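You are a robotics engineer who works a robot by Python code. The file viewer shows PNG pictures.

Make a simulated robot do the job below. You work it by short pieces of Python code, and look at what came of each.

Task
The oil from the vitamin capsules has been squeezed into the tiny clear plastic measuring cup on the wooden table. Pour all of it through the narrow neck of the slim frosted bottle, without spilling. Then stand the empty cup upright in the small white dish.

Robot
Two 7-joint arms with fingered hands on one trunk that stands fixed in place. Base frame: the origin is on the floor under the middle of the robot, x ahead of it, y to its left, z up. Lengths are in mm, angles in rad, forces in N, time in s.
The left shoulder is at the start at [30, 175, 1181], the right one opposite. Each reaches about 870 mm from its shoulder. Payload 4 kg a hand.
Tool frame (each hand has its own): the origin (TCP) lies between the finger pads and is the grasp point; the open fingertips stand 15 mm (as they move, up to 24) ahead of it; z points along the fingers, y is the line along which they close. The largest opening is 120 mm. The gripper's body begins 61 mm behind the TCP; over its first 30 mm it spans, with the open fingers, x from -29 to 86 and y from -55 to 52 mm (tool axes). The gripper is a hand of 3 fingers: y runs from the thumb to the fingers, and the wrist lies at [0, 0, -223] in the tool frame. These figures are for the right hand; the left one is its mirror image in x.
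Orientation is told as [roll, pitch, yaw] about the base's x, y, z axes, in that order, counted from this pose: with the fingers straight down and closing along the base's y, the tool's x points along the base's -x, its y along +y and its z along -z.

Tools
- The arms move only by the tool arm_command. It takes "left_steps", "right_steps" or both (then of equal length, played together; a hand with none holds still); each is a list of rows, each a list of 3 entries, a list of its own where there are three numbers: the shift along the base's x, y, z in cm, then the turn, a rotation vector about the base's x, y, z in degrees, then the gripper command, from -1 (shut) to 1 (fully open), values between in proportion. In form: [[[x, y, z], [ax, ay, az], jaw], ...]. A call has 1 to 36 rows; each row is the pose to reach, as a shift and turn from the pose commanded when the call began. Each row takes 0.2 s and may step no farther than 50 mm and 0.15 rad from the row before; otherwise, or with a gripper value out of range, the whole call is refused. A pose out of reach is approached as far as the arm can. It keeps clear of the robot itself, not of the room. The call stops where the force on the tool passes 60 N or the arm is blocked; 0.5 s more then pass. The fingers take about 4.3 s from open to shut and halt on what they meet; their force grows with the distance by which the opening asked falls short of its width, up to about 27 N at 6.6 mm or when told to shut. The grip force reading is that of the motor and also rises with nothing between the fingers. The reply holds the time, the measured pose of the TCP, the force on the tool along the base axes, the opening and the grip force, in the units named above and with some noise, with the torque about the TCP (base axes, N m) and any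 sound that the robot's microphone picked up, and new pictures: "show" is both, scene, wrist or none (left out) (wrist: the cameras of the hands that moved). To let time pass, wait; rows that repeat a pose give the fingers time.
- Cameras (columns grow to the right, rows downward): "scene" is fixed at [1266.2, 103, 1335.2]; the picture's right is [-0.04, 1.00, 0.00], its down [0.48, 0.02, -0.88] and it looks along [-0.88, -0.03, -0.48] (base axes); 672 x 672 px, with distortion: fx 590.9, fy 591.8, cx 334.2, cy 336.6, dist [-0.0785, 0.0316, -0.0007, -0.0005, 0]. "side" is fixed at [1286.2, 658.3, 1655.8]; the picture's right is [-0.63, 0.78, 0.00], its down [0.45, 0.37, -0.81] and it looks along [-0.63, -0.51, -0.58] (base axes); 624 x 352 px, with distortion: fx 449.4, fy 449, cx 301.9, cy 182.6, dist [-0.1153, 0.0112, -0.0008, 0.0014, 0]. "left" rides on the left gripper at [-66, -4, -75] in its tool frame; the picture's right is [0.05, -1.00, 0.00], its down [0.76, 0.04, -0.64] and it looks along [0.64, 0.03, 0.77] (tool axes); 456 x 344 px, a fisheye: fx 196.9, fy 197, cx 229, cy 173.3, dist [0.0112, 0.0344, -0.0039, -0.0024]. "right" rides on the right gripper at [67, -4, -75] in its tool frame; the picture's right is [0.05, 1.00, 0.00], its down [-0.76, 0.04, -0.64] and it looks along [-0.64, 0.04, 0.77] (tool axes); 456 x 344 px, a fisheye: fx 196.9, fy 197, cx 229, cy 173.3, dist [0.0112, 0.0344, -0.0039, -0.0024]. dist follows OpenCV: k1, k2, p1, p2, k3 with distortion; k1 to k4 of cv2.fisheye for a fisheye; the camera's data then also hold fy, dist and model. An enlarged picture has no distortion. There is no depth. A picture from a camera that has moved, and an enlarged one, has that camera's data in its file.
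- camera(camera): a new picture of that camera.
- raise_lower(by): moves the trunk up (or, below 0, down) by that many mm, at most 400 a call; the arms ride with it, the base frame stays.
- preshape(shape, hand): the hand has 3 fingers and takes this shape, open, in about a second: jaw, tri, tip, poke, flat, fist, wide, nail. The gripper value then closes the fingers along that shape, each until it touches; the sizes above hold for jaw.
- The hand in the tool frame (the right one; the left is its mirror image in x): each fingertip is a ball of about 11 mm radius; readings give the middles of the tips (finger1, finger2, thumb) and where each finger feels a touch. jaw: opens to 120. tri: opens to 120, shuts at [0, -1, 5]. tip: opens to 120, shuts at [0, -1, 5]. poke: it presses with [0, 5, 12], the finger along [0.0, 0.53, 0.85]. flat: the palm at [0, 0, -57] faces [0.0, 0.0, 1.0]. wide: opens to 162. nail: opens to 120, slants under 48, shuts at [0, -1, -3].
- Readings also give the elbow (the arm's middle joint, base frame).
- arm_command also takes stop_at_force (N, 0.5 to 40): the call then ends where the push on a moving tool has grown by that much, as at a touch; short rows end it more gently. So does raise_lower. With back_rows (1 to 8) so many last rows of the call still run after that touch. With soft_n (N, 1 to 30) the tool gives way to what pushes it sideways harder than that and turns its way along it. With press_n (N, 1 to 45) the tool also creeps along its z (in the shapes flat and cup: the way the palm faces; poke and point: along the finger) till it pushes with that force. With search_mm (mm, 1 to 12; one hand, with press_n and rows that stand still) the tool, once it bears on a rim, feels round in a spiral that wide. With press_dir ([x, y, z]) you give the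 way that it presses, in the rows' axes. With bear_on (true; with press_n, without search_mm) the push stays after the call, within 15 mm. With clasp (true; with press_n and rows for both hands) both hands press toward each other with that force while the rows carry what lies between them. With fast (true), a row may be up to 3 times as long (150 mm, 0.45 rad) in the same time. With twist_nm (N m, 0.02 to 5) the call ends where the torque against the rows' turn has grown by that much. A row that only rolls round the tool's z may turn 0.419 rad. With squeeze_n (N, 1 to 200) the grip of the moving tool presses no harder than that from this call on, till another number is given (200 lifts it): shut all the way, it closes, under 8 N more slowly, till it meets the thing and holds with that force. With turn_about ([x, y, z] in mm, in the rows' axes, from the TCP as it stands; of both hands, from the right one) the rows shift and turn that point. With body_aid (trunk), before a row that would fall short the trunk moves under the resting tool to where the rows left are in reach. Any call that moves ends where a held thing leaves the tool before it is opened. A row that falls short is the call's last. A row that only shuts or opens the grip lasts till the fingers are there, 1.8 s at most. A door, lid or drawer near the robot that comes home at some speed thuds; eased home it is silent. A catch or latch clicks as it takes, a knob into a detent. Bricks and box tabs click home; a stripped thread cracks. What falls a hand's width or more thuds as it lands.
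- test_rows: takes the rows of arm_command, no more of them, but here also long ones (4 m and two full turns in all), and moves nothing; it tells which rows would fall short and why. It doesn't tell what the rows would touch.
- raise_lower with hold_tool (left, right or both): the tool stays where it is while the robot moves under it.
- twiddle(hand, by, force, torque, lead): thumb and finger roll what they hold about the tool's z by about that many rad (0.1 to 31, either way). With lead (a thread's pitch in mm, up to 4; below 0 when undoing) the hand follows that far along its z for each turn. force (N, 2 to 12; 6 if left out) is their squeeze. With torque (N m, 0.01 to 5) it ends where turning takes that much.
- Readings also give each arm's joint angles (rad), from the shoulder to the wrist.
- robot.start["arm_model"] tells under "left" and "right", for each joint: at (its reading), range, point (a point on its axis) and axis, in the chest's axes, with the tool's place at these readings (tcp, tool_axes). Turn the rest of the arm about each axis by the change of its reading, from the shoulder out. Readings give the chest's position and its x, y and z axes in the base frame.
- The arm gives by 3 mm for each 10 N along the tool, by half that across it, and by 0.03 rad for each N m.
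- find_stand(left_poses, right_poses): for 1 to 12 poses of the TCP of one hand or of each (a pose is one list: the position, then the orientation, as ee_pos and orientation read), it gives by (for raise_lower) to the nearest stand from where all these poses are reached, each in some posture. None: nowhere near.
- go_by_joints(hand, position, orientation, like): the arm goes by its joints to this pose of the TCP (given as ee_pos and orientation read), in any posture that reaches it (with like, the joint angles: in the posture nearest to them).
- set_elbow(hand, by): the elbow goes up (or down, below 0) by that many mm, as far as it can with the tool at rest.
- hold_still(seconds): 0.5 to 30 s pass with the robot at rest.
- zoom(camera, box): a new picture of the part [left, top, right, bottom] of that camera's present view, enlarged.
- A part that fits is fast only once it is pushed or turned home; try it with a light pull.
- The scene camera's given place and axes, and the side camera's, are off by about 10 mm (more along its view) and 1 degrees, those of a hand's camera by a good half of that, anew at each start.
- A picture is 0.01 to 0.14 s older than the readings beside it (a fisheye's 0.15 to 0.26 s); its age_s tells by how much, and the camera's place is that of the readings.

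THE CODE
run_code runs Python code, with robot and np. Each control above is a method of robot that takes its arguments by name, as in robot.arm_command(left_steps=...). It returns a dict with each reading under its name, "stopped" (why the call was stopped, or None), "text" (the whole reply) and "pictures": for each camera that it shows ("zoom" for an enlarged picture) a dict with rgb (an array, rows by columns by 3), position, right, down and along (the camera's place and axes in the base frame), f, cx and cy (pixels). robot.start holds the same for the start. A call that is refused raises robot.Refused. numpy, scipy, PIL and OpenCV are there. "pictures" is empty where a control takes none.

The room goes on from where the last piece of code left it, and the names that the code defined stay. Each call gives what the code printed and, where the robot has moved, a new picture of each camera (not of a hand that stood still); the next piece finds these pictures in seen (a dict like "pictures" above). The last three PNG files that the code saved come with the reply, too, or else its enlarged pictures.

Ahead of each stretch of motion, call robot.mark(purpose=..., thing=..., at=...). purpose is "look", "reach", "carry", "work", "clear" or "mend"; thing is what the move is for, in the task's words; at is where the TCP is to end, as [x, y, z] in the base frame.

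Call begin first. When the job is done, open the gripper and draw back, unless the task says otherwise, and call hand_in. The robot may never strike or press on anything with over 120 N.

Request:
begin()

```text
The code runs in /workdir/runs/start0.
clock: 0.0
left_ee_pos: [546.4, 293.8, 1135.1]
left_orientation: [0.0, 0.001, -0.002]
left_contact_force: [0.1, -0.4, -1.0]
left_ft_torque: [0.04, -0.02, 0.01]
left_opening: 119.7
left_gripper_force: 0.0
left_shape: jaw
left_fingertips: [[-15.1, 70.5, 5.4], [14.3, 71.0, 4.6], [0.1, -71.8, 2.7]]
left_joint angles: [-0.054, 0.592, -0.246, 1.274, -0.222, 1.244, 1.489]
left_elbow: [244.7, 262.1, 1422.5]
right_ee_pos: [481.1, -163.6, 1149.9]
right_orientation: [0.001, 0.0, -0.001]
right_contact_force: [0.1, 1.5, 0.0]
right_ft_torque: [-0.03, 0.01, -0.02]
right_opening: 120.2
right_gripper_force: 0.1
right_shape: jaw
right_fingertips: [[15.0, 69.4, 4.9], [-15.1, 69.6, 5.3], [0.1, -71.3, 2.9]]
right_joint angles: [-0.353, 0.431, -0.246, 1.635, -0.269, 1.145, -1.326]
right_elbow: [195.9, -224.1, 1470.8]
trunk travel left (down, up): [-243.0, 297.0]
chest position: [0.4, -0.3, 1180.9]
chest axes: [[1.0, 0.0, -0.0004], [0.0, 1.0, 0.0], [0.0004, 0.0, 1.0]]
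at 0 s; pictures: scene, right, left, side
```

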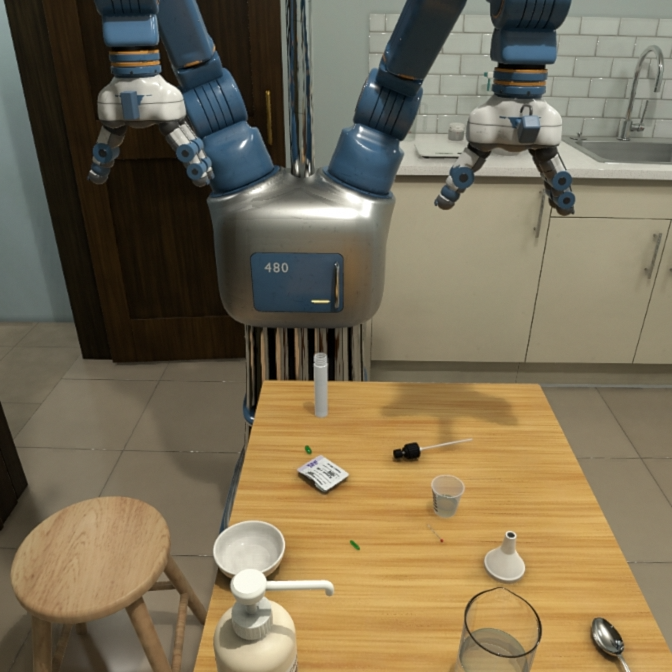

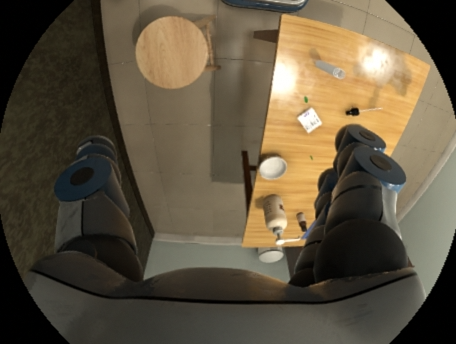

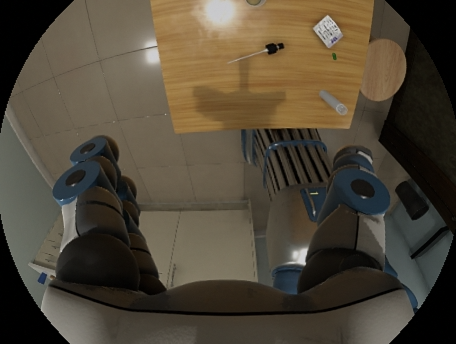

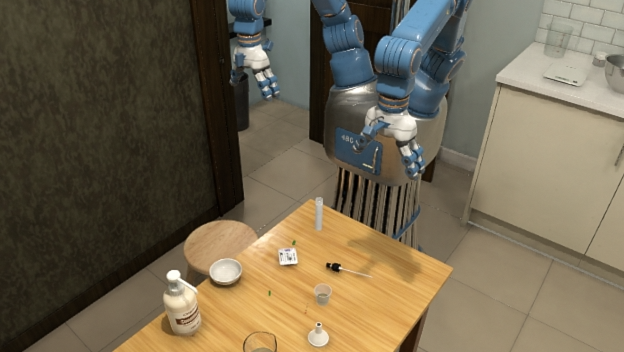

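```python
from PIL import Image
import json
print(robot.start.keys())
print(json.dumps(robot.start["arm_model"], default=str))
for k,v in robot.start['pictures'].items():
    print(k, {a:(b if a!='rgb' else b.shape) for a,b in v.items()})
def sv(p,n):
    Image.fromarray(np.asarray(p['rgb']).astype(np.uint8)).save(n)
Z={}
for n,c,b in [('bot_sc','scene',[280,340,364,424]),('cup_sc','scene',[408,456,488,536]),('fun_sc','scene',[460,510,550,600])]:
    r=robot.zoom(camera=c,box=b); Z[n]=r['pictures']['zoom']; sv(Z[n],n+'.png')
    print({a:(b if a!='rgb' else b.shape) for a,b in Z[n].items()})
```

```text
dict_keys(['stopped', 'text', 'clock', 'left_ee_pos', 'left_orientation', 'left_contact_force', 'left_ft_torque', 'left_opening', 'left_gripper_force', 'left_shape', 'left_fingertips', 'left_joint angles', 'left_elbow', 'right_ee_pos', 'right_orientation', 'right_contact_force', 'right_ft_torque', 'right_opening', 'right_gripper_force', 'right_shape', 'right_fingertips', 'right_joint angles', 'right_elbow', 'trunk travel left (down, up)', 'chest position', 'chest axes', 'pictures', 'arm_model'])
{"left": {"at": [-0.05323, 0.59167, -0.24627, 1.27392, -0.22148, 1.24442, 1.48859], "range": [[-2.25147, 2.25147], [-1.46608, 2.05949], [-2.56563, 2.56563], [0.03491, 2.56563], [-2.86234, 2.86234], [-2.00713, 2.00713], [-3.00197, 3.00197]], "point": [[29.6, 120.1, -150.1], [29.5, 175.0, 0.2], [85.1, 200.6, 79.1], [244.2, 260.5, 242.4], [347.5, 277.0, 244.2], [544.8, 293.2, 177.3], [544.8, 293.2, 107.3]], "axis": [[-0.0004, 0.3429, 0.9394], [0.0534, 0.938, -0.3424], [-0.5566, -0.2567, -0.7901], [-0.1503, 0.9665, -0.2081], [-0.9441, -0.0779, 0.3202], [-0.0822, 0.9966, 0.0], [-0.0004, 0.0, 1.0]], "slides": [false, false, false, false, false, false, false], "tcp": [544.9, 293.3, -45.3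], "tool_axes": [[-1.0, -0.0001, -0.0004], [-0.0001, 1.0, 0.0001], [0.0004, 0.0, -1.0]]}, "right": {"at": [-0.35256, 0.43197, -0.24644, 1.63502, -0.26913, 1.14529, -1.32628], "range": [[-2.25147, 2.25147], [-1.46608, 2.05949], [-2.56563, 2.56563], [0.03491, 2.56563], [-2.86234, 2.86234], [-2.00713, 2.00713], [-3.00197, 3.00197]], "point": [[29.6, -120.2, -150.1], [29.5, -175.0, 0.2], [68.7, -192.6, 90.3], [192.9, -225.9, 287.9], [296.0, -210.1, 278.9], [480.7, -164.0, 192.8], [480.7, -163.9, 122.8]], "axis": [[0.0004, 0.3429, -0.9394], [-0.3455, 0.8816, 0.3217], [0.3925, -0.1756, 0.9028], [-0.1271, 0.9618, 0.2423], [0.8839, 0.2207, -0.4124], [-0.2421, 0.9702, 0.0002], [0.0003, 0.0003, -1.0]], "slides": [false, false, false, false, false, false, false], "tcp": [480.7, -163.9, -29.8], "tool_axes": [[-1.0, 0.0, -0.0003], [0.0, 1.0, 0.0002], [0.0003, 0.0003, -1.0]]}}
scene {'position': array([1266.2,  103. , 1335.2]), 'right': array([-0.038 ,  0.9993,  0.    ]), 'down': array([ 0.4769,  0.0181, -0.8788]), 'along': array([-0.8782, -0.0334, -0.4772]), 'f': 590.9, 'cx': 334.2, 'cy': 336.6, 'fy': 591.8, 'dist': array([-0.0785,  0.0316, -0.0007, -0.0005,  0.    ]), 'model': 'radial', 'age_s': 0.049, 'rgb': (672, 672, 3)}
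right {'position': array([ 415.7, -167.8, 1224.2]), 'right': array([-5.570e-02,  9.984e-01,  1.000e-04]), 'down': array([0.7648, 0.0426, 0.6429]), 'along': array([ 0.6418,  0.036 , -0.766 ]), 'f': 196.9, 'cx': 229.0, 'cy': 173.3, 'fy': 197.0, 'dist': array([ 0.0112,  0.0344, -0.0039, -0.0024]), 'model': 'fisheye', 'age_s': 0.206, 'rgb': (344, 456, 3)}
left {'position': array([ 611.7,  289.2, 1210.7]), 'right': array([-5.340e-02, -9.985e-01,  6.000e-04]), 'down': array([-0.764 ,  0.0412,  0.644 ]), 'along': array([-0.643 ,  0.034 , -0.7651]), 'f': 196.9, 'cx': 229.0, 'cy': 173.3, 'fy': 197.0, 'dist': array([ 0.0112,  0.0344, -0.0039, -0.0024]), 'model': 'fisheye', 'age_s': 0.189, 'rgb': (344, 456, 3)}
side {'position': array([1286.2,  658.3, 1655.8]), 'right': array([-0.6318,  0.7752,  0.    ]), 'down': array([ 0.4497,  0.3665, -0.8145]), 'along': array([-0.6314, -0.5146, -0.5801]), 'f': 449.4, 'cx': 301.9, 'cy': 182.6, 'fy': 449.0, 'dist': array([-0.1153,  0.0112, -0.0008,  0.0014,  0.    ]), 'model': 'radial', 'age_s': 0.043, 'rgb': (352, 624, 3)}
{'position': array([1266.2,  103. , 1335.2]), 'right': array([-0.038 ,  0.9993,  0.    ]), 'down': array([ 0.4769,  0.0181, -0.8788]), 'along': array([-0.8782, -0.0334, -0.4772]), 'f': 4715.2, 'cx': 433.3, 'cy': -26.7, 'age_s': 0.049, 'rgb': (672, 672, 3)}
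{'position': array([1266.2,  103. , 1335.2]), 'right': array([-0.038 ,  0.9993,  0.    ]), 'down': array([ 0.4769,  0.0181, -0.8788]), 'along': array([-0.8782, -0.0334, -0.4772]), 'f': 4826.2, 'cx': -604.7, 'cy': -978.9, 'age_s': 0.049, 'rgb': (672, 672, 3)}
{'position': array([1266.2,  103. , 1335.2]), 'right': array([-0.038 ,  0.9993,  0.    ]), 'down': array([ 0.4769,  0.0181, -0.8788]), 'along': array([-0.8782, -0.0334, -0.4772]), 'f': 4195.0, 'cx': -901.1, 'cy': -1243.1, 'age_s': 0.049, 'rgb': (672, 672, 3)}
at 0 s; pictures: bot_sc.png, cup_sc.png, fun_sc.png
```

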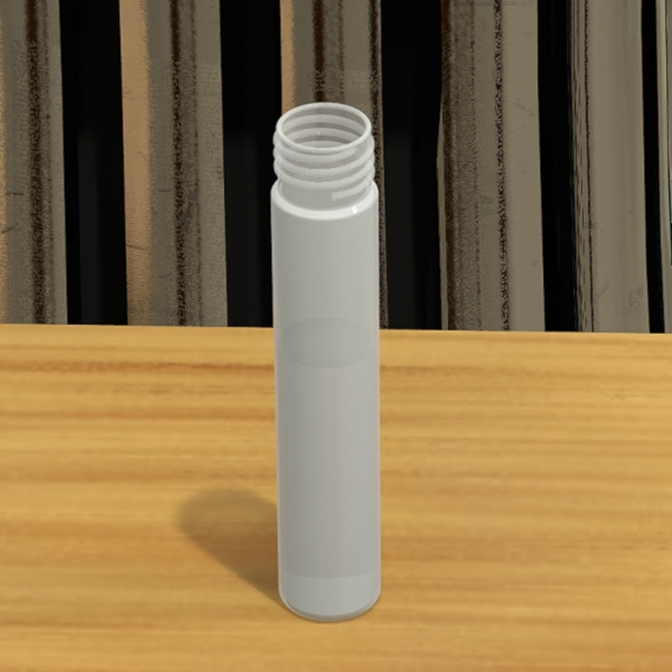

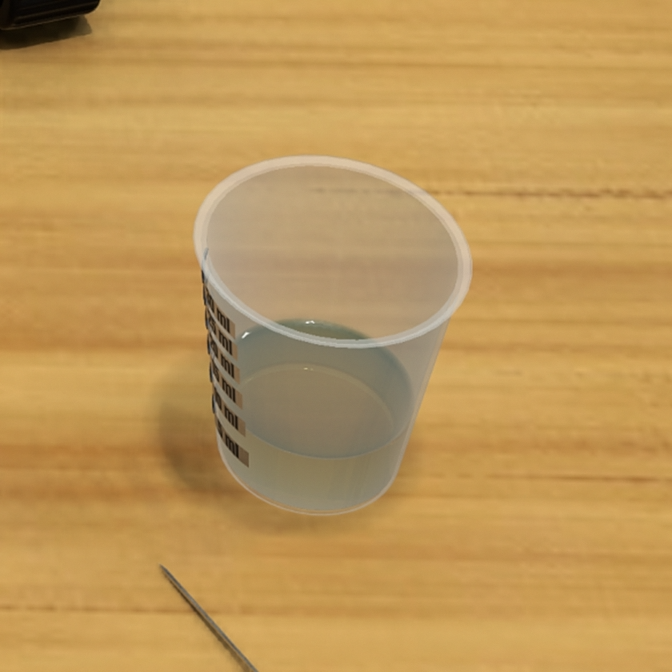

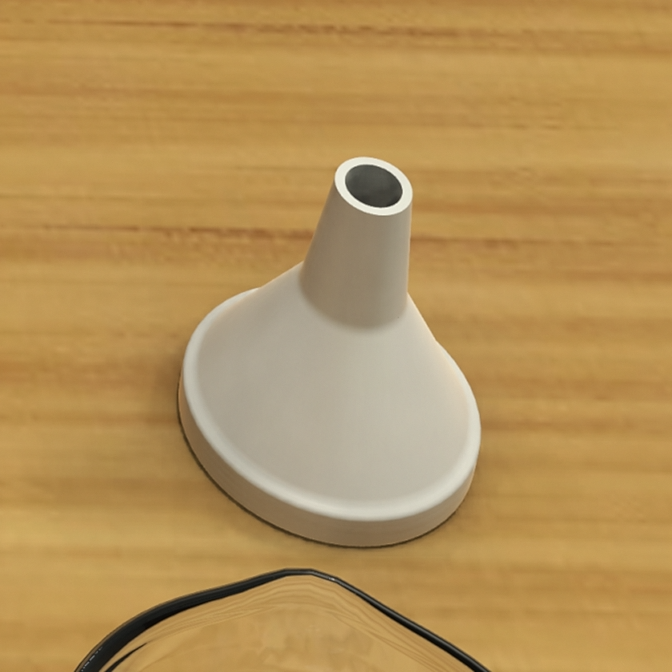

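```python
for n,c,b in [('bot_sd','side',[290,185,350,245]),('cup_sd','side',[293,265,353,325]),('dish_sd','side',[196,242,256,302])]:
    r=robot.zoom(camera=c,box=b); Z[n]=r['pictures']['zoom']; sv(Z[n],n+'.png')
    print({a:(b if a!='rgb' else b.shape) for a,b in Z[n].items()})
```

```text
{'position': array([1286.2,  658.3, 1655.8]), 'right': array([-0.6318,  0.7752,  0.    ]), 'down': array([ 0.4497,  0.3665, -0.8145]), 'along': array([-0.6314, -0.5146, -0.5801]), 'f': 2609.1, 'cx': 206.6, 'cy': -13.8, 'age_s': 0.043, 'rgb': (350, 624, 3)}
{'position': array([1286.2,  658.3, 1655.8]), 'right': array([-0.6318,  0.7752,  0.    ]), 'down': array([ 0.4497,  0.3665, -0.8145]), 'along': array([-0.6314, -0.5146, -0.5801]), 'f': 2551.6, 'cx': 190.8, 'cy': -470.3, 'age_s': 0.043, 'rgb': (350, 624, 3)}
{'position': array([1286.2,  658.3, 1655.8]), 'right': array([-0.6318,  0.7752,  0.    ]), 'down': array([ 0.4497,  0.3665, -0.8145]), 'along': array([-0.6314, -0.5146, -0.5801]), 'f': 2547.8, 'cx': 747.7, 'cy': -338.4, 'age_s': 0.043, 'rgb': (350, 624, 3)}
at 0 s; pictures: bot_sd.png, cup_sd.png, dish_sd.png
```

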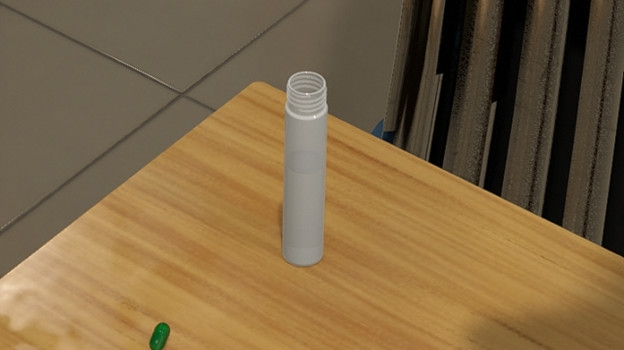

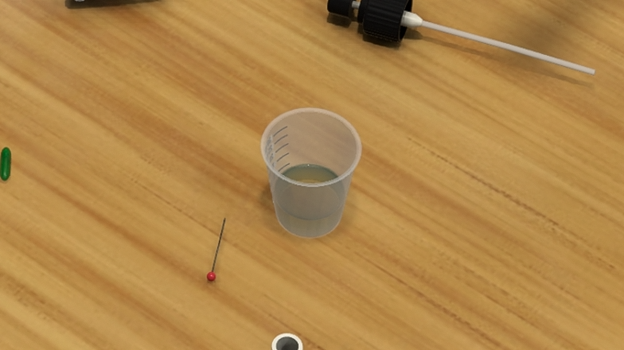

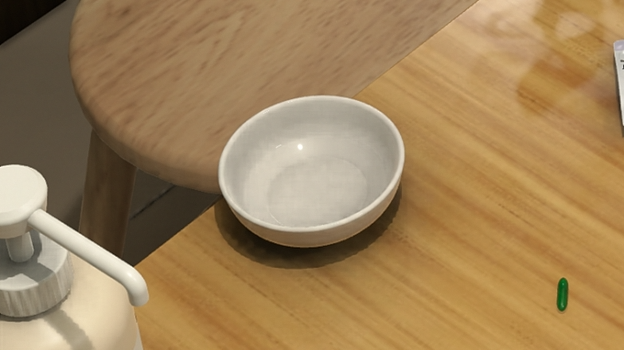

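```python
for n,c,b in [('dish_sc','scene',[195,500,305,610]),('bot_l','left',[305,75,365,135]),('bot_r','right',[300,40,360,100])]:
    r=robot.zoom(camera=c,box=b); Z[n]=r['pictures']['zoom']; sv(Z[n],n+'.png')
    print({a:(b if a!='rgb' else b.shape) for a,b in Z[n].items()})
```

```text
{'position': array([1266.2,  103. , 1335.2]), 'right': array([-0.038 ,  0.9993,  0.    ]), 'down': array([ 0.4769,  0.0181, -0.8788]), 'along': array([-0.8782, -0.0334, -0.4772]), 'f': 3469.6, 'cx': 839.0, 'cy': -964.3, 'age_s': 0.049, 'rgb': (672, 672, 3)}
{'position': array([ 611.7,  289.2, 1210.7]), 'right': array([-5.340e-02, -9.985e-01,  6.000e-04]), 'down': array([-0.764 ,  0.0412,  0.644 ]), 'along': array([-0.643 ,  0.034 , -0.7651]), 'f': 947.5, 'cx': -389.2, 'cy': 631.3, 'age_s': 0.189, 'rgb': (456, 456, 3)}
{'position': array([ 415.7, -167.8, 1224.2]), 'right': array([-5.570e-02,  9.984e-01,  1.000e-04]), 'down': array([0.7648, 0.0426, 0.6429]), 'along': array([ 0.6418,  0.036 , -0.766 ]), 'f': 858.6, 'cx': -337.3, 'cy': 805.1, 'age_s': 0.206, 'rgb': (456, 456, 3)}
at 0 s; pictures: dish_sc.png, bot_l.png, bot_r.png
```

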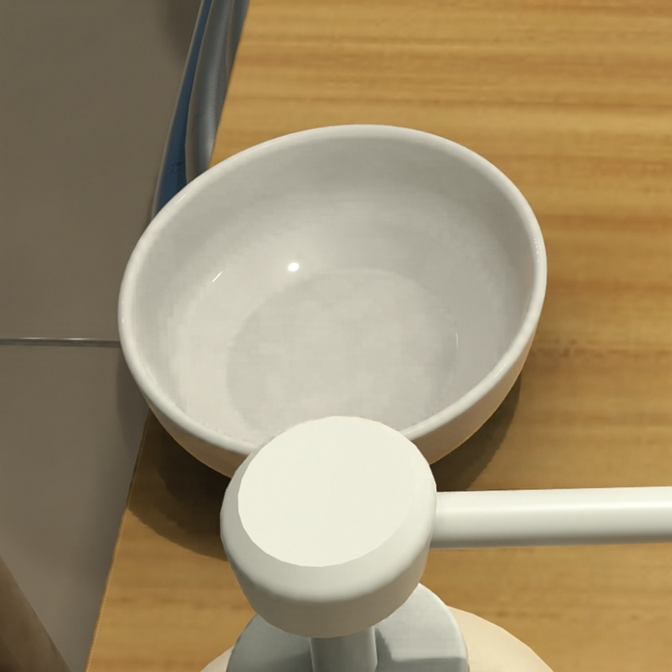

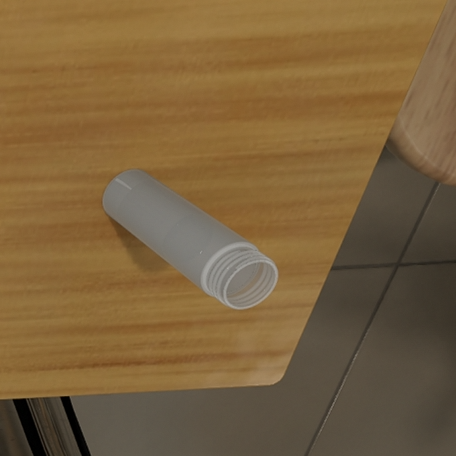

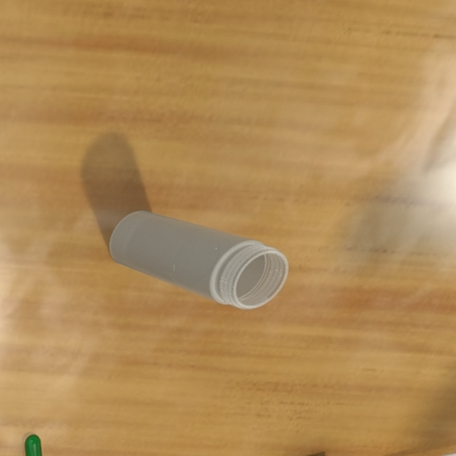

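```python
np.set_printoptions(precision=2,suppress=True)
def ray(p,u,v):
    d=p['along']+p['right']*(u-p['cx'])/p['f']+p['down']*(v-p['cy'])/p['f']
    return np.array(p['position']),d/np.linalg.norm(d)
def tri(obs):
    A=np.zeros((3,3));b=np.zeros(3);R=[]
    for n,u,v in obs:
        o,d=ray(Z[n],u,v);M=np.eye(3)-np.outer(d,d);A+=M;b+=M@o;R.append((o,M))
    x=np.linalg.solve(A,b)
    return x,[np.linalg.norm(M@(x-o)).round(1) for o,M in R]
def proj(p,X):
    X=np.asarray(X,float)-p['position']
    return np.stack([p['cx']+p['f']*(X@p['right'])/(X@p['along']),p['cy']+p['f']*(X@p['down'])/(X@p['along'])],-1)
print('mouth',tri([('bot_sc',324,127),('bot_sd',306.5,83),('bot_l',250,284),('bot_r',261,278)]))
print('mouth',tri([('bot_sc',324,127),('bot_sd',306.5,83)]))
print('mouth',tri([('bot_l',250,284),('bot_r',261,278)]))
print('base',tri([('bot_sc',330,592),('bot_sd',303,253),('bot_l',129,195),('bot_r',134,237)]))
print('cup rim',tri([('cup_sc',333,251),('cup_sd',311,147)]))
print('cup base',tri([('cup_sc',309,447),('cup_sd',309,211)]))
print('dish rim',tri([('dish_sc',333,292),('dish_sd',311,163)]))
def zz(n,c,b):
    r=robot.zoom(camera=c,box=b); Z[n]=r['pictures']['zoom']; Z[n]['cam']=c; sv(Z[n],n+'.png')
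for n in Z: Z[n]['cam']={'sc':'scene','sd':'side','l':'left','r':'right'}[n.split('_')[1]]
zz('lh_sc','scene',[425,85,585,245])
zz('rh_sc','scene',[70,55,230,215])
zz('lh_sd','side',[340,95,440,185])
```

```text
mouth (array([462.3 ,  52.31, 861.61]), [np.float64(2.2), np.float64(6.5), np.float64(10.9), np.float64(4.9)])
mouth (array([461.02,  49.81, 864.88]), [np.float64(2.2), np.float64(2.2)])
mouth (array([463.42,  56.08, 851.93]), [np.float64(5.4), np.float64(5.4)])
base (array([463.01,  52.62, 750.88]), [np.float64(1.8), np.float64(6.2), np.float64(10.5), np.float64(5.5)])
cup rim (array([678.2 , 229.45, 797.72]), [np.float64(1.7), np.float64(1.7)])
cup base (array([677.87, 229.47, 755.29]), [np.float64(1.8), np.float64(1.8)])
dish rim (array([776.17, -18.31, 782.14]), [np.float64(2.7), np.float64(2.7)])
at 0 s; pictures: lh_sc.png, rh_sc.png, lh_sd.png
```

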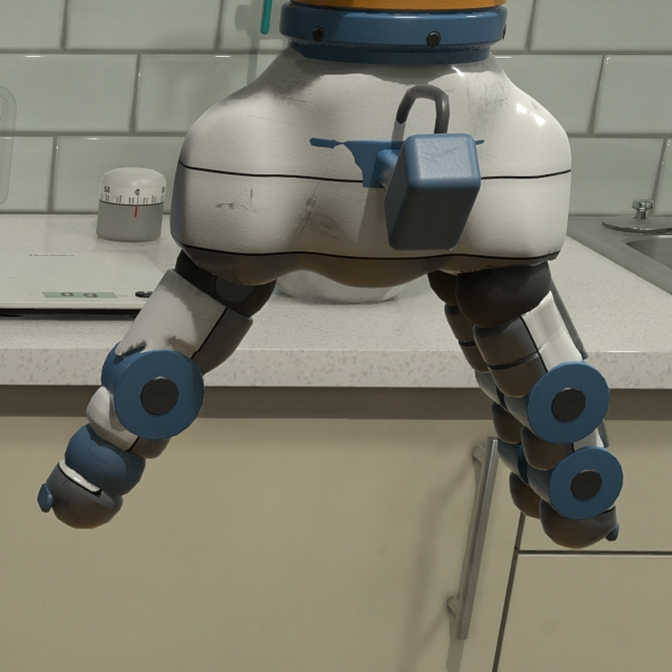

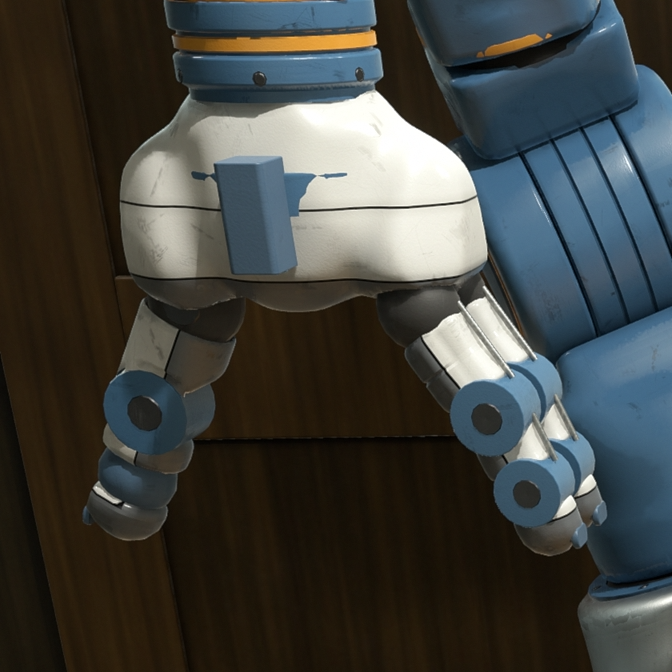

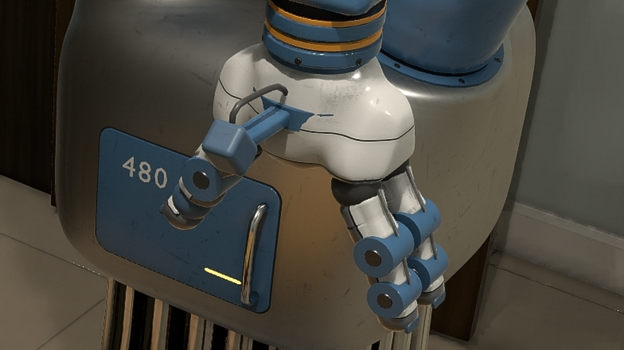

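```python
import cv2
from scipy.spatial.transform import Rotation as Rot
from scipy.optimize import least_squares
def projraw(p,X):
    X=np.asarray(X,float)-p['position']
    x,y,z=X@p['right'],X@p['down'],X@p['along']
    D=p['dist']
    if p['model']=='fisheye':
        r=np.hypot(x,y);t=np.arctan2(r,z);td=t*(1+D[0]*t**2+D[1]*t**4+D[2]*t**6+D[3]*t**8)
        a,b=td*x/r,td*y/r
    else:
        x,y=x/z,y/z;r2=x*x+y*y;k=1+D[0]*r2+D[1]*r2**2
        a=x*k+2*D[2]*x*y+D[3]*(r2+2*x*x);b=y*k+D[2]*(r2+2*y*y)+2*D[3]*x*y
    return np.array([p['cx']+p['f']*a,p['cy']+p['fy']*b])
RAW=dict(robot.start['pictures'])
def zat(n,c,X,h,save=False,raw=None):
    p=raw or RAW[c]
    u,v=projraw(p,X);H,W=p['rgb'].shape[:2]
    hy=h*(0.56 if c=='side' else 1)
    b=[int(max(0,u-h)),int(max(0,v-hy)),int(min(W,u+h)),int(min(H,v+hy))]
    r=robot.zoom(camera=c,box=b);Z[n]=r['pictures']['zoom'];Z[n]['cam']=c
    if save: sv(Z[n],n+'.png')
    return Z[n]
def onz(p,u,v,z):
    o,d=ray(p,u,v);return o+d*(z-o[2])/d[2]
L={'g1':onz(Z['bot_sd'],160,337,757),'g2':onz(Z['dish_sd'],562,294,757),'pin':onz(Z['cup_sd'],211,276,756),'tube':onz(Z['cup_sd'],594,72,756)}
L['fun']=tri([('fun_sc',373.5,186),('cup_sd',287,345)])[0]
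print(L)
names=[]
for c in ['scene','side','left','right']:
    for k,X in L.items():
        u,v=projraw(RAW[c],X);H,W=RAW[c]['rgb'].shape[:2]
        if 3<u<W-3 and 3<v<H-3:
            zat(k+'_'+c,c,X,40 if c in('scene','side') else 30);names.append(k+'_'+c)
def mont(names,cent,fn,half=60,sc=2,cols=5):
    T=[]
    for n in names:
        u,v=np.round(cent[n]).astype(int)
        im=cv2.copyMakeBorder(np.asarray(Z[n]['rgb']).astype(np.uint8),300,300,300,300,cv2.BORDER_CONSTANT)
        t=cv2.resize(im[v+300-half:v+300+half,u+300-half:u+300+half],None,fx=sc,fy=sc,interpolation=cv2.INTER_CUBIC)
        cv2.putText(t,f'{n} {u},{v}',(2,12),0,0.45,(255,255,255),1)
        cv2.drawMarker(t,(half*sc,half*sc),(255,0,255),cv2.MARKER_CROSS,8,1)
        T.append(t)
    while len(T)%cols:T.append(T[0]*0)
    Image.fromarray(np.vstack([np.hstack(T[i:i+cols]) for i in range(0,len(T),cols)])).save(fn)
cent={n:proj(Z[n],L[n.split('_')[0]]) for n in names}
mont(names,cent,'m.png',half=50)
```

```text
{'g1': array([556.78,  33.78, 757.  ]), 'g2': array([741.9 , 106.65, 757.  ]), 'pin': array([731.06, 217.08, 756.  ]), 'tube': array([526.83, 282.94, 756.  ]), 'fun': array([773.97, 289.19, 811.64])}
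at 0 s; pictures: m.png
```

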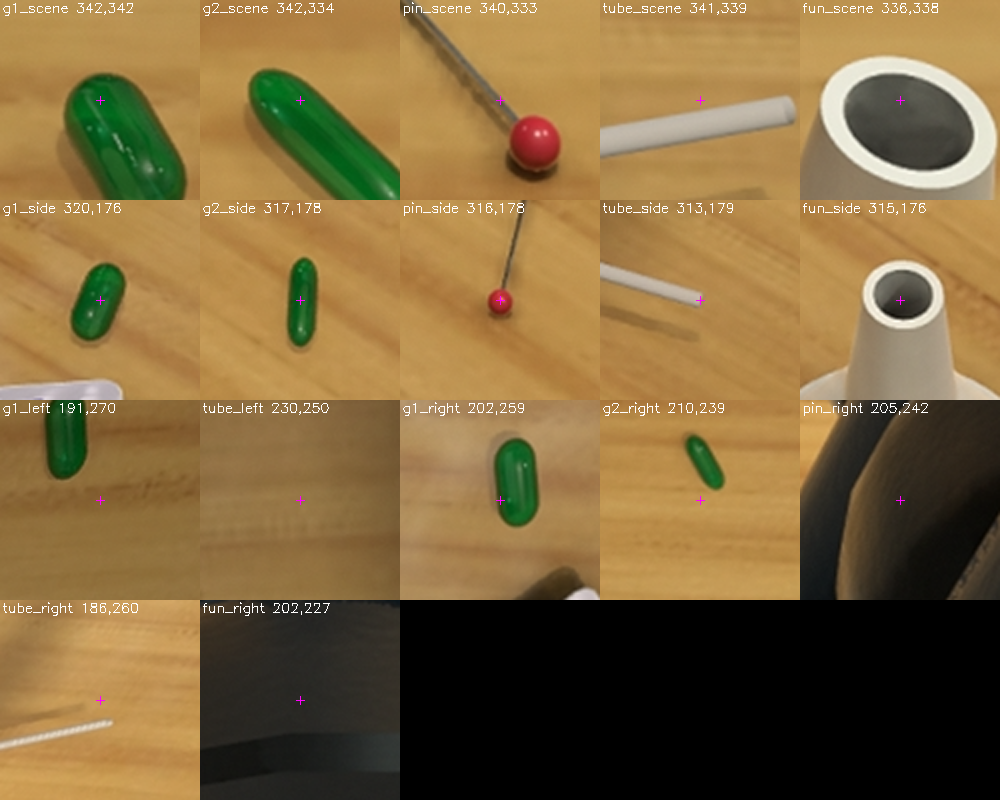

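```python
def green(n,c):
    im=np.asarray(Z[n]['rgb']).astype(int)
    m=((im[...,1]>im[...,0]+8)&(im[...,1]>im[...,2]+10)).astype(np.uint8)
    m=cv2.morphologyEx(m,cv2.MORPH_CLOSE,np.ones((7,7)))
    k,lab,st,ce=cv2.connectedComponentsWithStats(m)
    i=min([i for i in range(1,k) if st[i,4]>40],key=lambda i:np.linalg.norm(ce[i]-c))
    return ce[i]
OBS=[]
for n in names:
    if n[0]=='g':
        OBS.append((n[:2],n,*green(n,cent[n])))
print(OBS)
L2={'c1':onz(Z['bot_sd'],257,82,752),'c2':np.array([375,440,752.])}
n2=[]
for c in ['scene','side','left','right']:
    for k,X in L2.items():
        zat(k+'_'+c,c,X,40 if c in('scene','side') else 30);n2.append(k+'_'+c);cent[n2[-1]]=proj(Z[n2[-1]],X)
mont(n2+['tube_left'],cent,'m.png',half=150,sc=1,cols=3)
R0=np.diag([-1.,1,-1])
def Rof(o): return Rot.from_euler('xyz',o).as_matrix()@R0
S=robot.start
n3=[];TIP={}
for h in ['left','right']:
    for i,t in enumerate(S[h+'_fingertips']):
        X=np.array(S[h+'_ee_pos'])+Rof(S[h+'_orientation'])@np.array(t);TIP[h[0]+str(i)]=X
print(TIP)
for k in ['l0','l2','r1','r2']:
    for c in ['scene','side']:
        zat(k+'_'+c,c,TIP[k],60 if c=='scene' else 40);n3.append(k+'_'+c);cent[n3[-1]]=proj(Z[n3[-1]],TIP[k])
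        p=Z[n3[-1]];print(n3[-1],11*p['f']/((TIP[k]-p['position'])@p['along']))
mont(n3,cent,'m2.png',half=130,sc=1,cols=4)
```

```text
[('g1', 'g1_scene', np.float64(354.53435934144596), np.float64(366.2494631352899)), ('g2', 'g2_scene', np.float64(358.70627281778957), np.float64(359.98041818785265)), ('g1', 'g1_side', np.float64(318.43674698795184), np.float64(176.39307228915663)), ('g2', 'g2_side', np.float64(317.59236947791163), np.float64(178.57831325301206)), ('g1', 'g1_left', np.float64(173.78415300546447), np.float64(236.64617486338798)), ('g1', 'g1_right', np.float64(209.90253671562084), np.float64(249.82910547396529)), ('g2', 'g2_right', np.float64(212.0239043824701), np.float64(219.86454183266932))]
{'l0': array([ 561.64,  364.27, 1129.68]), 'l1': array([ 532.24,  364.83, 1130.51]), 'l2': array([ 546.15,  222.  , 1132.4 ]), 'r0': array([ 466.17,  -94.18, 1145.07]), 'r1': array([ 496.27,  -94.01, 1144.67]), 'r2': array([ 480.93, -234.9 , 1146.93])}
l0_scene 48.89845915536027
l0_side 41.34158540870158
l2_scene 49.15933083580821
l2_side 38.347139630656564
r1_scene 45.88794828562873
r1_side 32.31601739994595
r2_scene 43.874576351831884
r2_side 29.45039240641205
at 0 s; pictures: m.png, m2.png
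```

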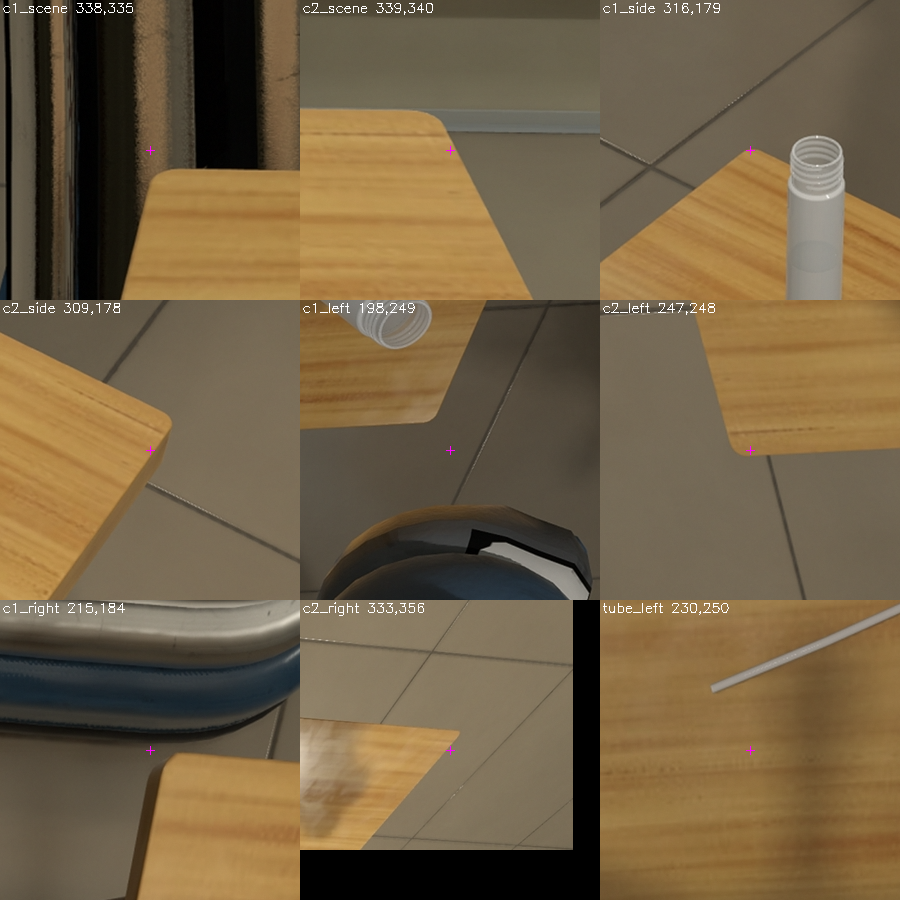

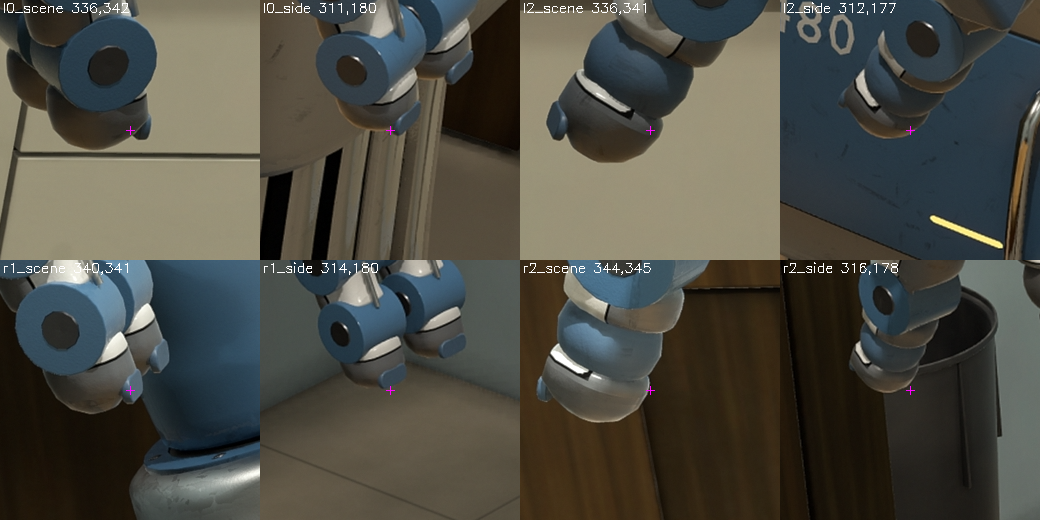

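```python
def add(k,n,du,dv):
    u,v=np.round(cent[n]);OBS.append((k,n,u+du,v+dv))
for n,du,dv in [('l0_scene',-34,-29),('l0_side',-10,-39),('l2_scene',-40,-19),('l2_side',-18,-32),('r1_scene',-41,-24),('r1_side',-16,-34),('r2_scene',-49,-15),('r2_side',-24,-29),
 ('c1_scene',10,22),('c2_scene',-16,-35),('c1_side',2,-1),('c2_side',21,-27),('c1_left',-17,-30),('c2_left',-14,2),('c1_right',19,6),('c2_right',9,-17),('tube_left',-38,-61),
 ('pin_scene',17.5,20.5),('pin_side',0,.7),('tube_scene',45,5),('tube_side',-.5,0),('tube_right',6,11),('fun_scene',4.5,11),('fun_side',1.7,-2.7)]:
    add(n.split('_')[0],n,du,dv)
OBS+=[('mouth',)+o for o in [('bot_sc',324,127),('bot_sd',306.5,83),('bot_l',250,284),('bot_r',261,278)]]
OBS+=[('rim',)+o for o in [('cup_sc',333,251),('cup_sd',311,147)]]
CAMS=['scene','side','left','right']
def corr(p,th):
    B=np.stack([p['right'],p['down'],p['along']],1)
    B2=B@Rot.from_rotvec(th[3:]).as_matrix()
    q=dict(p);q['position']=p['position']+B@th[:3];q['right'],q['down'],q['along']=B2.T
    return q
def BA(OBS,KNOWN,verbose=True):
    ks=sorted({o[0] for o in OBS})
    X0=[KNOWN[k] if k in KNOWN else tri([o[1:] for o in OBS if o[0]==k])[0] for k in ks]
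    def res(x,pr=False):
        th=x[:24].reshape(4,6);P=x[24:].reshape(-1,3);r=[]
        for k,n,u,v in OBS:
            q=corr(Z[n],th[CAMS.index(Z[n]['cam'])]);X=P[ks.index(k)]
            e=(proj(q,X)-[u,v])/q['f']*((X-q['position'])@q['along'])
            s=(1.0 if k[0]=='c' else 0.3)*(1.5 if Z[n]['cam'] in('left','right') else 1)
            r+=list(e/s)
            if pr:print(k,n,e)
        for k in KNOWN:
            if k in ks:r+=list((P[ks.index(k)]-KNOWN[k])/1.0)
        for i in range(4):
            f=1 if i<2 else .6
            r+=list(th[i]/(f*np.array([6,6,10,.01,.01,.01])))
        return np.array(r)
    s=least_squares(res,np.r_[np.zeros(24),np.ravel(X0)],x_scale='jac')
    if verbose:res(s.x,True)
    C=np.linalg.inv(s.jac.T@s.jac);sd=np.sqrt(np.diag(C))[24:].reshape(-1,3)
    th=s.x[:24].reshape(4,6);P=dict(zip(ks,s.x[24:].reshape(-1,3)))
    for i,k in enumerate(ks):print(k,P[k],sd[i])
    print(np.c_[th[:,:3],np.degrees(th[:,3:])],s.cost)
    return dict(zip(CAMS,th)),P
TH,P=BA(OBS,TIP)
```

```text
g1 g1_scene [-0.03 -0.04]
g2 g2_scene [-0.15 -0.02]
g1 g1_side [-0.09  0.05]
g2 g2_side [0.07 0.08]
g1 g1_left [-0.07  0.1 ]
g1 g1_right [0.08 0.04]
g2 g2_right [0.13 0.1 ]
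l0 l0_scene [-0.   -0.02]
l0 l0_side [-0.08  0.05]
l2 l2_scene [ 0.08 -0.09]
l2 l2_side [-0.01 -0.01]
r1 r1_scene [0.19 0.23]
r1 r1_side [-0.2 -0.2]
r2 r2_scene [-0.13 -0.03]
r2 r2_side [0.21 0.03]
c1 c1_scene [ 0.23 -0.02]
c2 c2_scene [0.14 0.77]
c1 c1_side [-0.79 -0.01]
c2 c2_side [-0.58 -0.19]
c1 c1_left [-0.53  0.34]
c2 c2_left [-0.07 -0.41]
c1 c1_right [ 0.36 -0.26]
c2 c2_right [ 1.15 -0.26]
tube tube_left [-0.05 -0.04]
pin pin_scene [0.02 0.06]
pin pin_side [ 0.01 -0.07]
tube tube_scene [ 0.05 -0.19]
tube tube_side [0.09 0.04]
tube tube_right [-0.37 -0.02]
fun fun_scene [0.02 0.06]
fun fun_side [ 0.01 -0.06]
mouth bot_sc [-0.06  0.03]
mouth bot_sd [0.11 0.05]
mouth bot_l [ 0.17 -0.01]
mouth bot_r [0.07 0.02]
rim cup_sc [-0.02 -0.05]
rim cup_sd [-0.01  0.06]
c1 [366.14 -47.78 747.75] [2.12 1.28 1.98]
c2 [368.22 450.07 747.08] [2.27 1.52 2.15]
fun [777.7  295.03 805.7 ] [1.52 1.07 1.49]
g1 [564.26  44.53 752.75] [1.65 0.96 1.45]
g2 [746.92 114.58 751.56] [1.58 1.07 1.58]
l0 [ 561.04  364.9  1130.05] [0.77 0.78 0.75]
l2 [ 546.28  221.23 1131.29] [0.69 0.61 0.61]
mouth [466.46  60.11 860.56] [1.55 0.81 1.18]
pin [737.29 224.93 751.4 ] [1.64 1.07 1.6 ]
r1 [ 495.37  -93.85 1145.33] [0.72 0.65 0.62]
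r2 [ 482.03 -235.17 1146.77] [0.81 0.81 0.76]
rim [682.25 236.24 792.49] [1.51 0.98 1.4 ]
tube [542.82 296.33 760.36] [1.71 1.03 1.5 ]
[[-0.64  2.89  2.28 -0.12  0.61  0.37]
 [-0.31  0.3   0.81 -0.51  0.24  0.39]
 [ 0.2   2.28  0.37 -0.26 -0.27  0.24]
 [ 3.45  5.78  2.94 -0.34  0.09  0.22]] 11.96705123936875
at 0 s; pictures: none, as the robot has not moved
```

```python
def CZ(n): return corr(Z[n],TH[Z[n]['cam']])
def circ(c,r,ax=(0,0,1),n=180):
    ax=np.array(ax,float);ax/=np.linalg.norm(ax)
    a=np.cross(ax,[0.3,0.9,0.1]);a/=np.linalg.norm(a);b=np.cross(ax,a);t=np.linspace(0,2*np.pi,n)[:,None]
    return np.array(c)+r*(a*np.cos(t)+b*np.sin(t))
def dpoly(pt,U):
    a,b=U[:-1],U[1:];d=b-a;t=np.clip(((pt-a)*d).sum(1)/(d*d).sum(1),0,1)
    e=pt-(a+t[:,None]*d);i=np.argmin((e*e).sum(1))
    return np.linalg.norm(e[i])*np.sign(d[i,0]*e[i,1]-d[i,1]*e[i,0])
def fitc(pts,x0):
    def res(x):
        r=[]
        for n,pp in pts.items():
            U=proj(CZ(n),circ(x[:3],x[3]))
            r+=[dpoly(np.array(p,float),U) for p in pp]
        return r
    s=least_squares(res,x0);print(s.x,np.abs(s.fun).max());return s.x
rim=fitc({'cup_sc':[(194,236),(310,155),(473,268),(352,348)],'cup_sd':[(261,146),(311,108),(362,148),(311,186)]},[682,236,792,22])
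dish=fitc({'dish_sc':[(118,315),(365,124),(547,265),(170,198),(500,168)],'dish_sd':[(218,175),(324,95),(405,153),(298,232)]},[779,-10,777,44])
floor=fitc({'dish_sc':[(228,370),(362,268),(457,345)],'dish_sd':[(268,200),(324,156),(367,187)]},[779,-10,752,24])
def over(n,curves,fn,cam=None):
    p=cam or CZ(n);im=np.ascontiguousarray(np.asarray(p['rgb']).astype(np.uint8)).copy()
    for C in curves:
        for u,v in proj(p,C)[::3]:
            if abs(u)<5000 and abs(v)<5000: cv2.circle(im,(int(round(u)),int(round(v))),1,(255,0,0),-1)
    if fn:Image.fromarray(im).save(fn)
    return im
cupc=[circ(rim[:3],rim[3]),circ([rim[0],rim[1],749.5],15),circ([rim[0],rim[1],762],15.7)]
dc=[circ(dish[:3],dish[3]),circ(floor[:3],floor[3])]
M=P['mouth'];bc=[circ(M,9.4),circ([M[0],M[1],750],10.8)]
Image.fromarray(np.hstack([over('cup_sc',cupc,None),over('dish_sc',dc,None)])).save('a.png')
Image.fromarray(np.vstack([over('cup_sd',cupc,None),over('dish_sd',dc,None)])).save('b.png')
over('bot_sc',bc,'c.png');
```

```text
[681.97 236.27 792.58  21.83] 0.8546765062746694
[777.47 -11.65 778.89  42.65] 1.4470083138972132
[777.06 -11.49 756.98  23.1 ] 0.9149351761477069
at 0 s; pictures: a.png, b.png, c.png
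```

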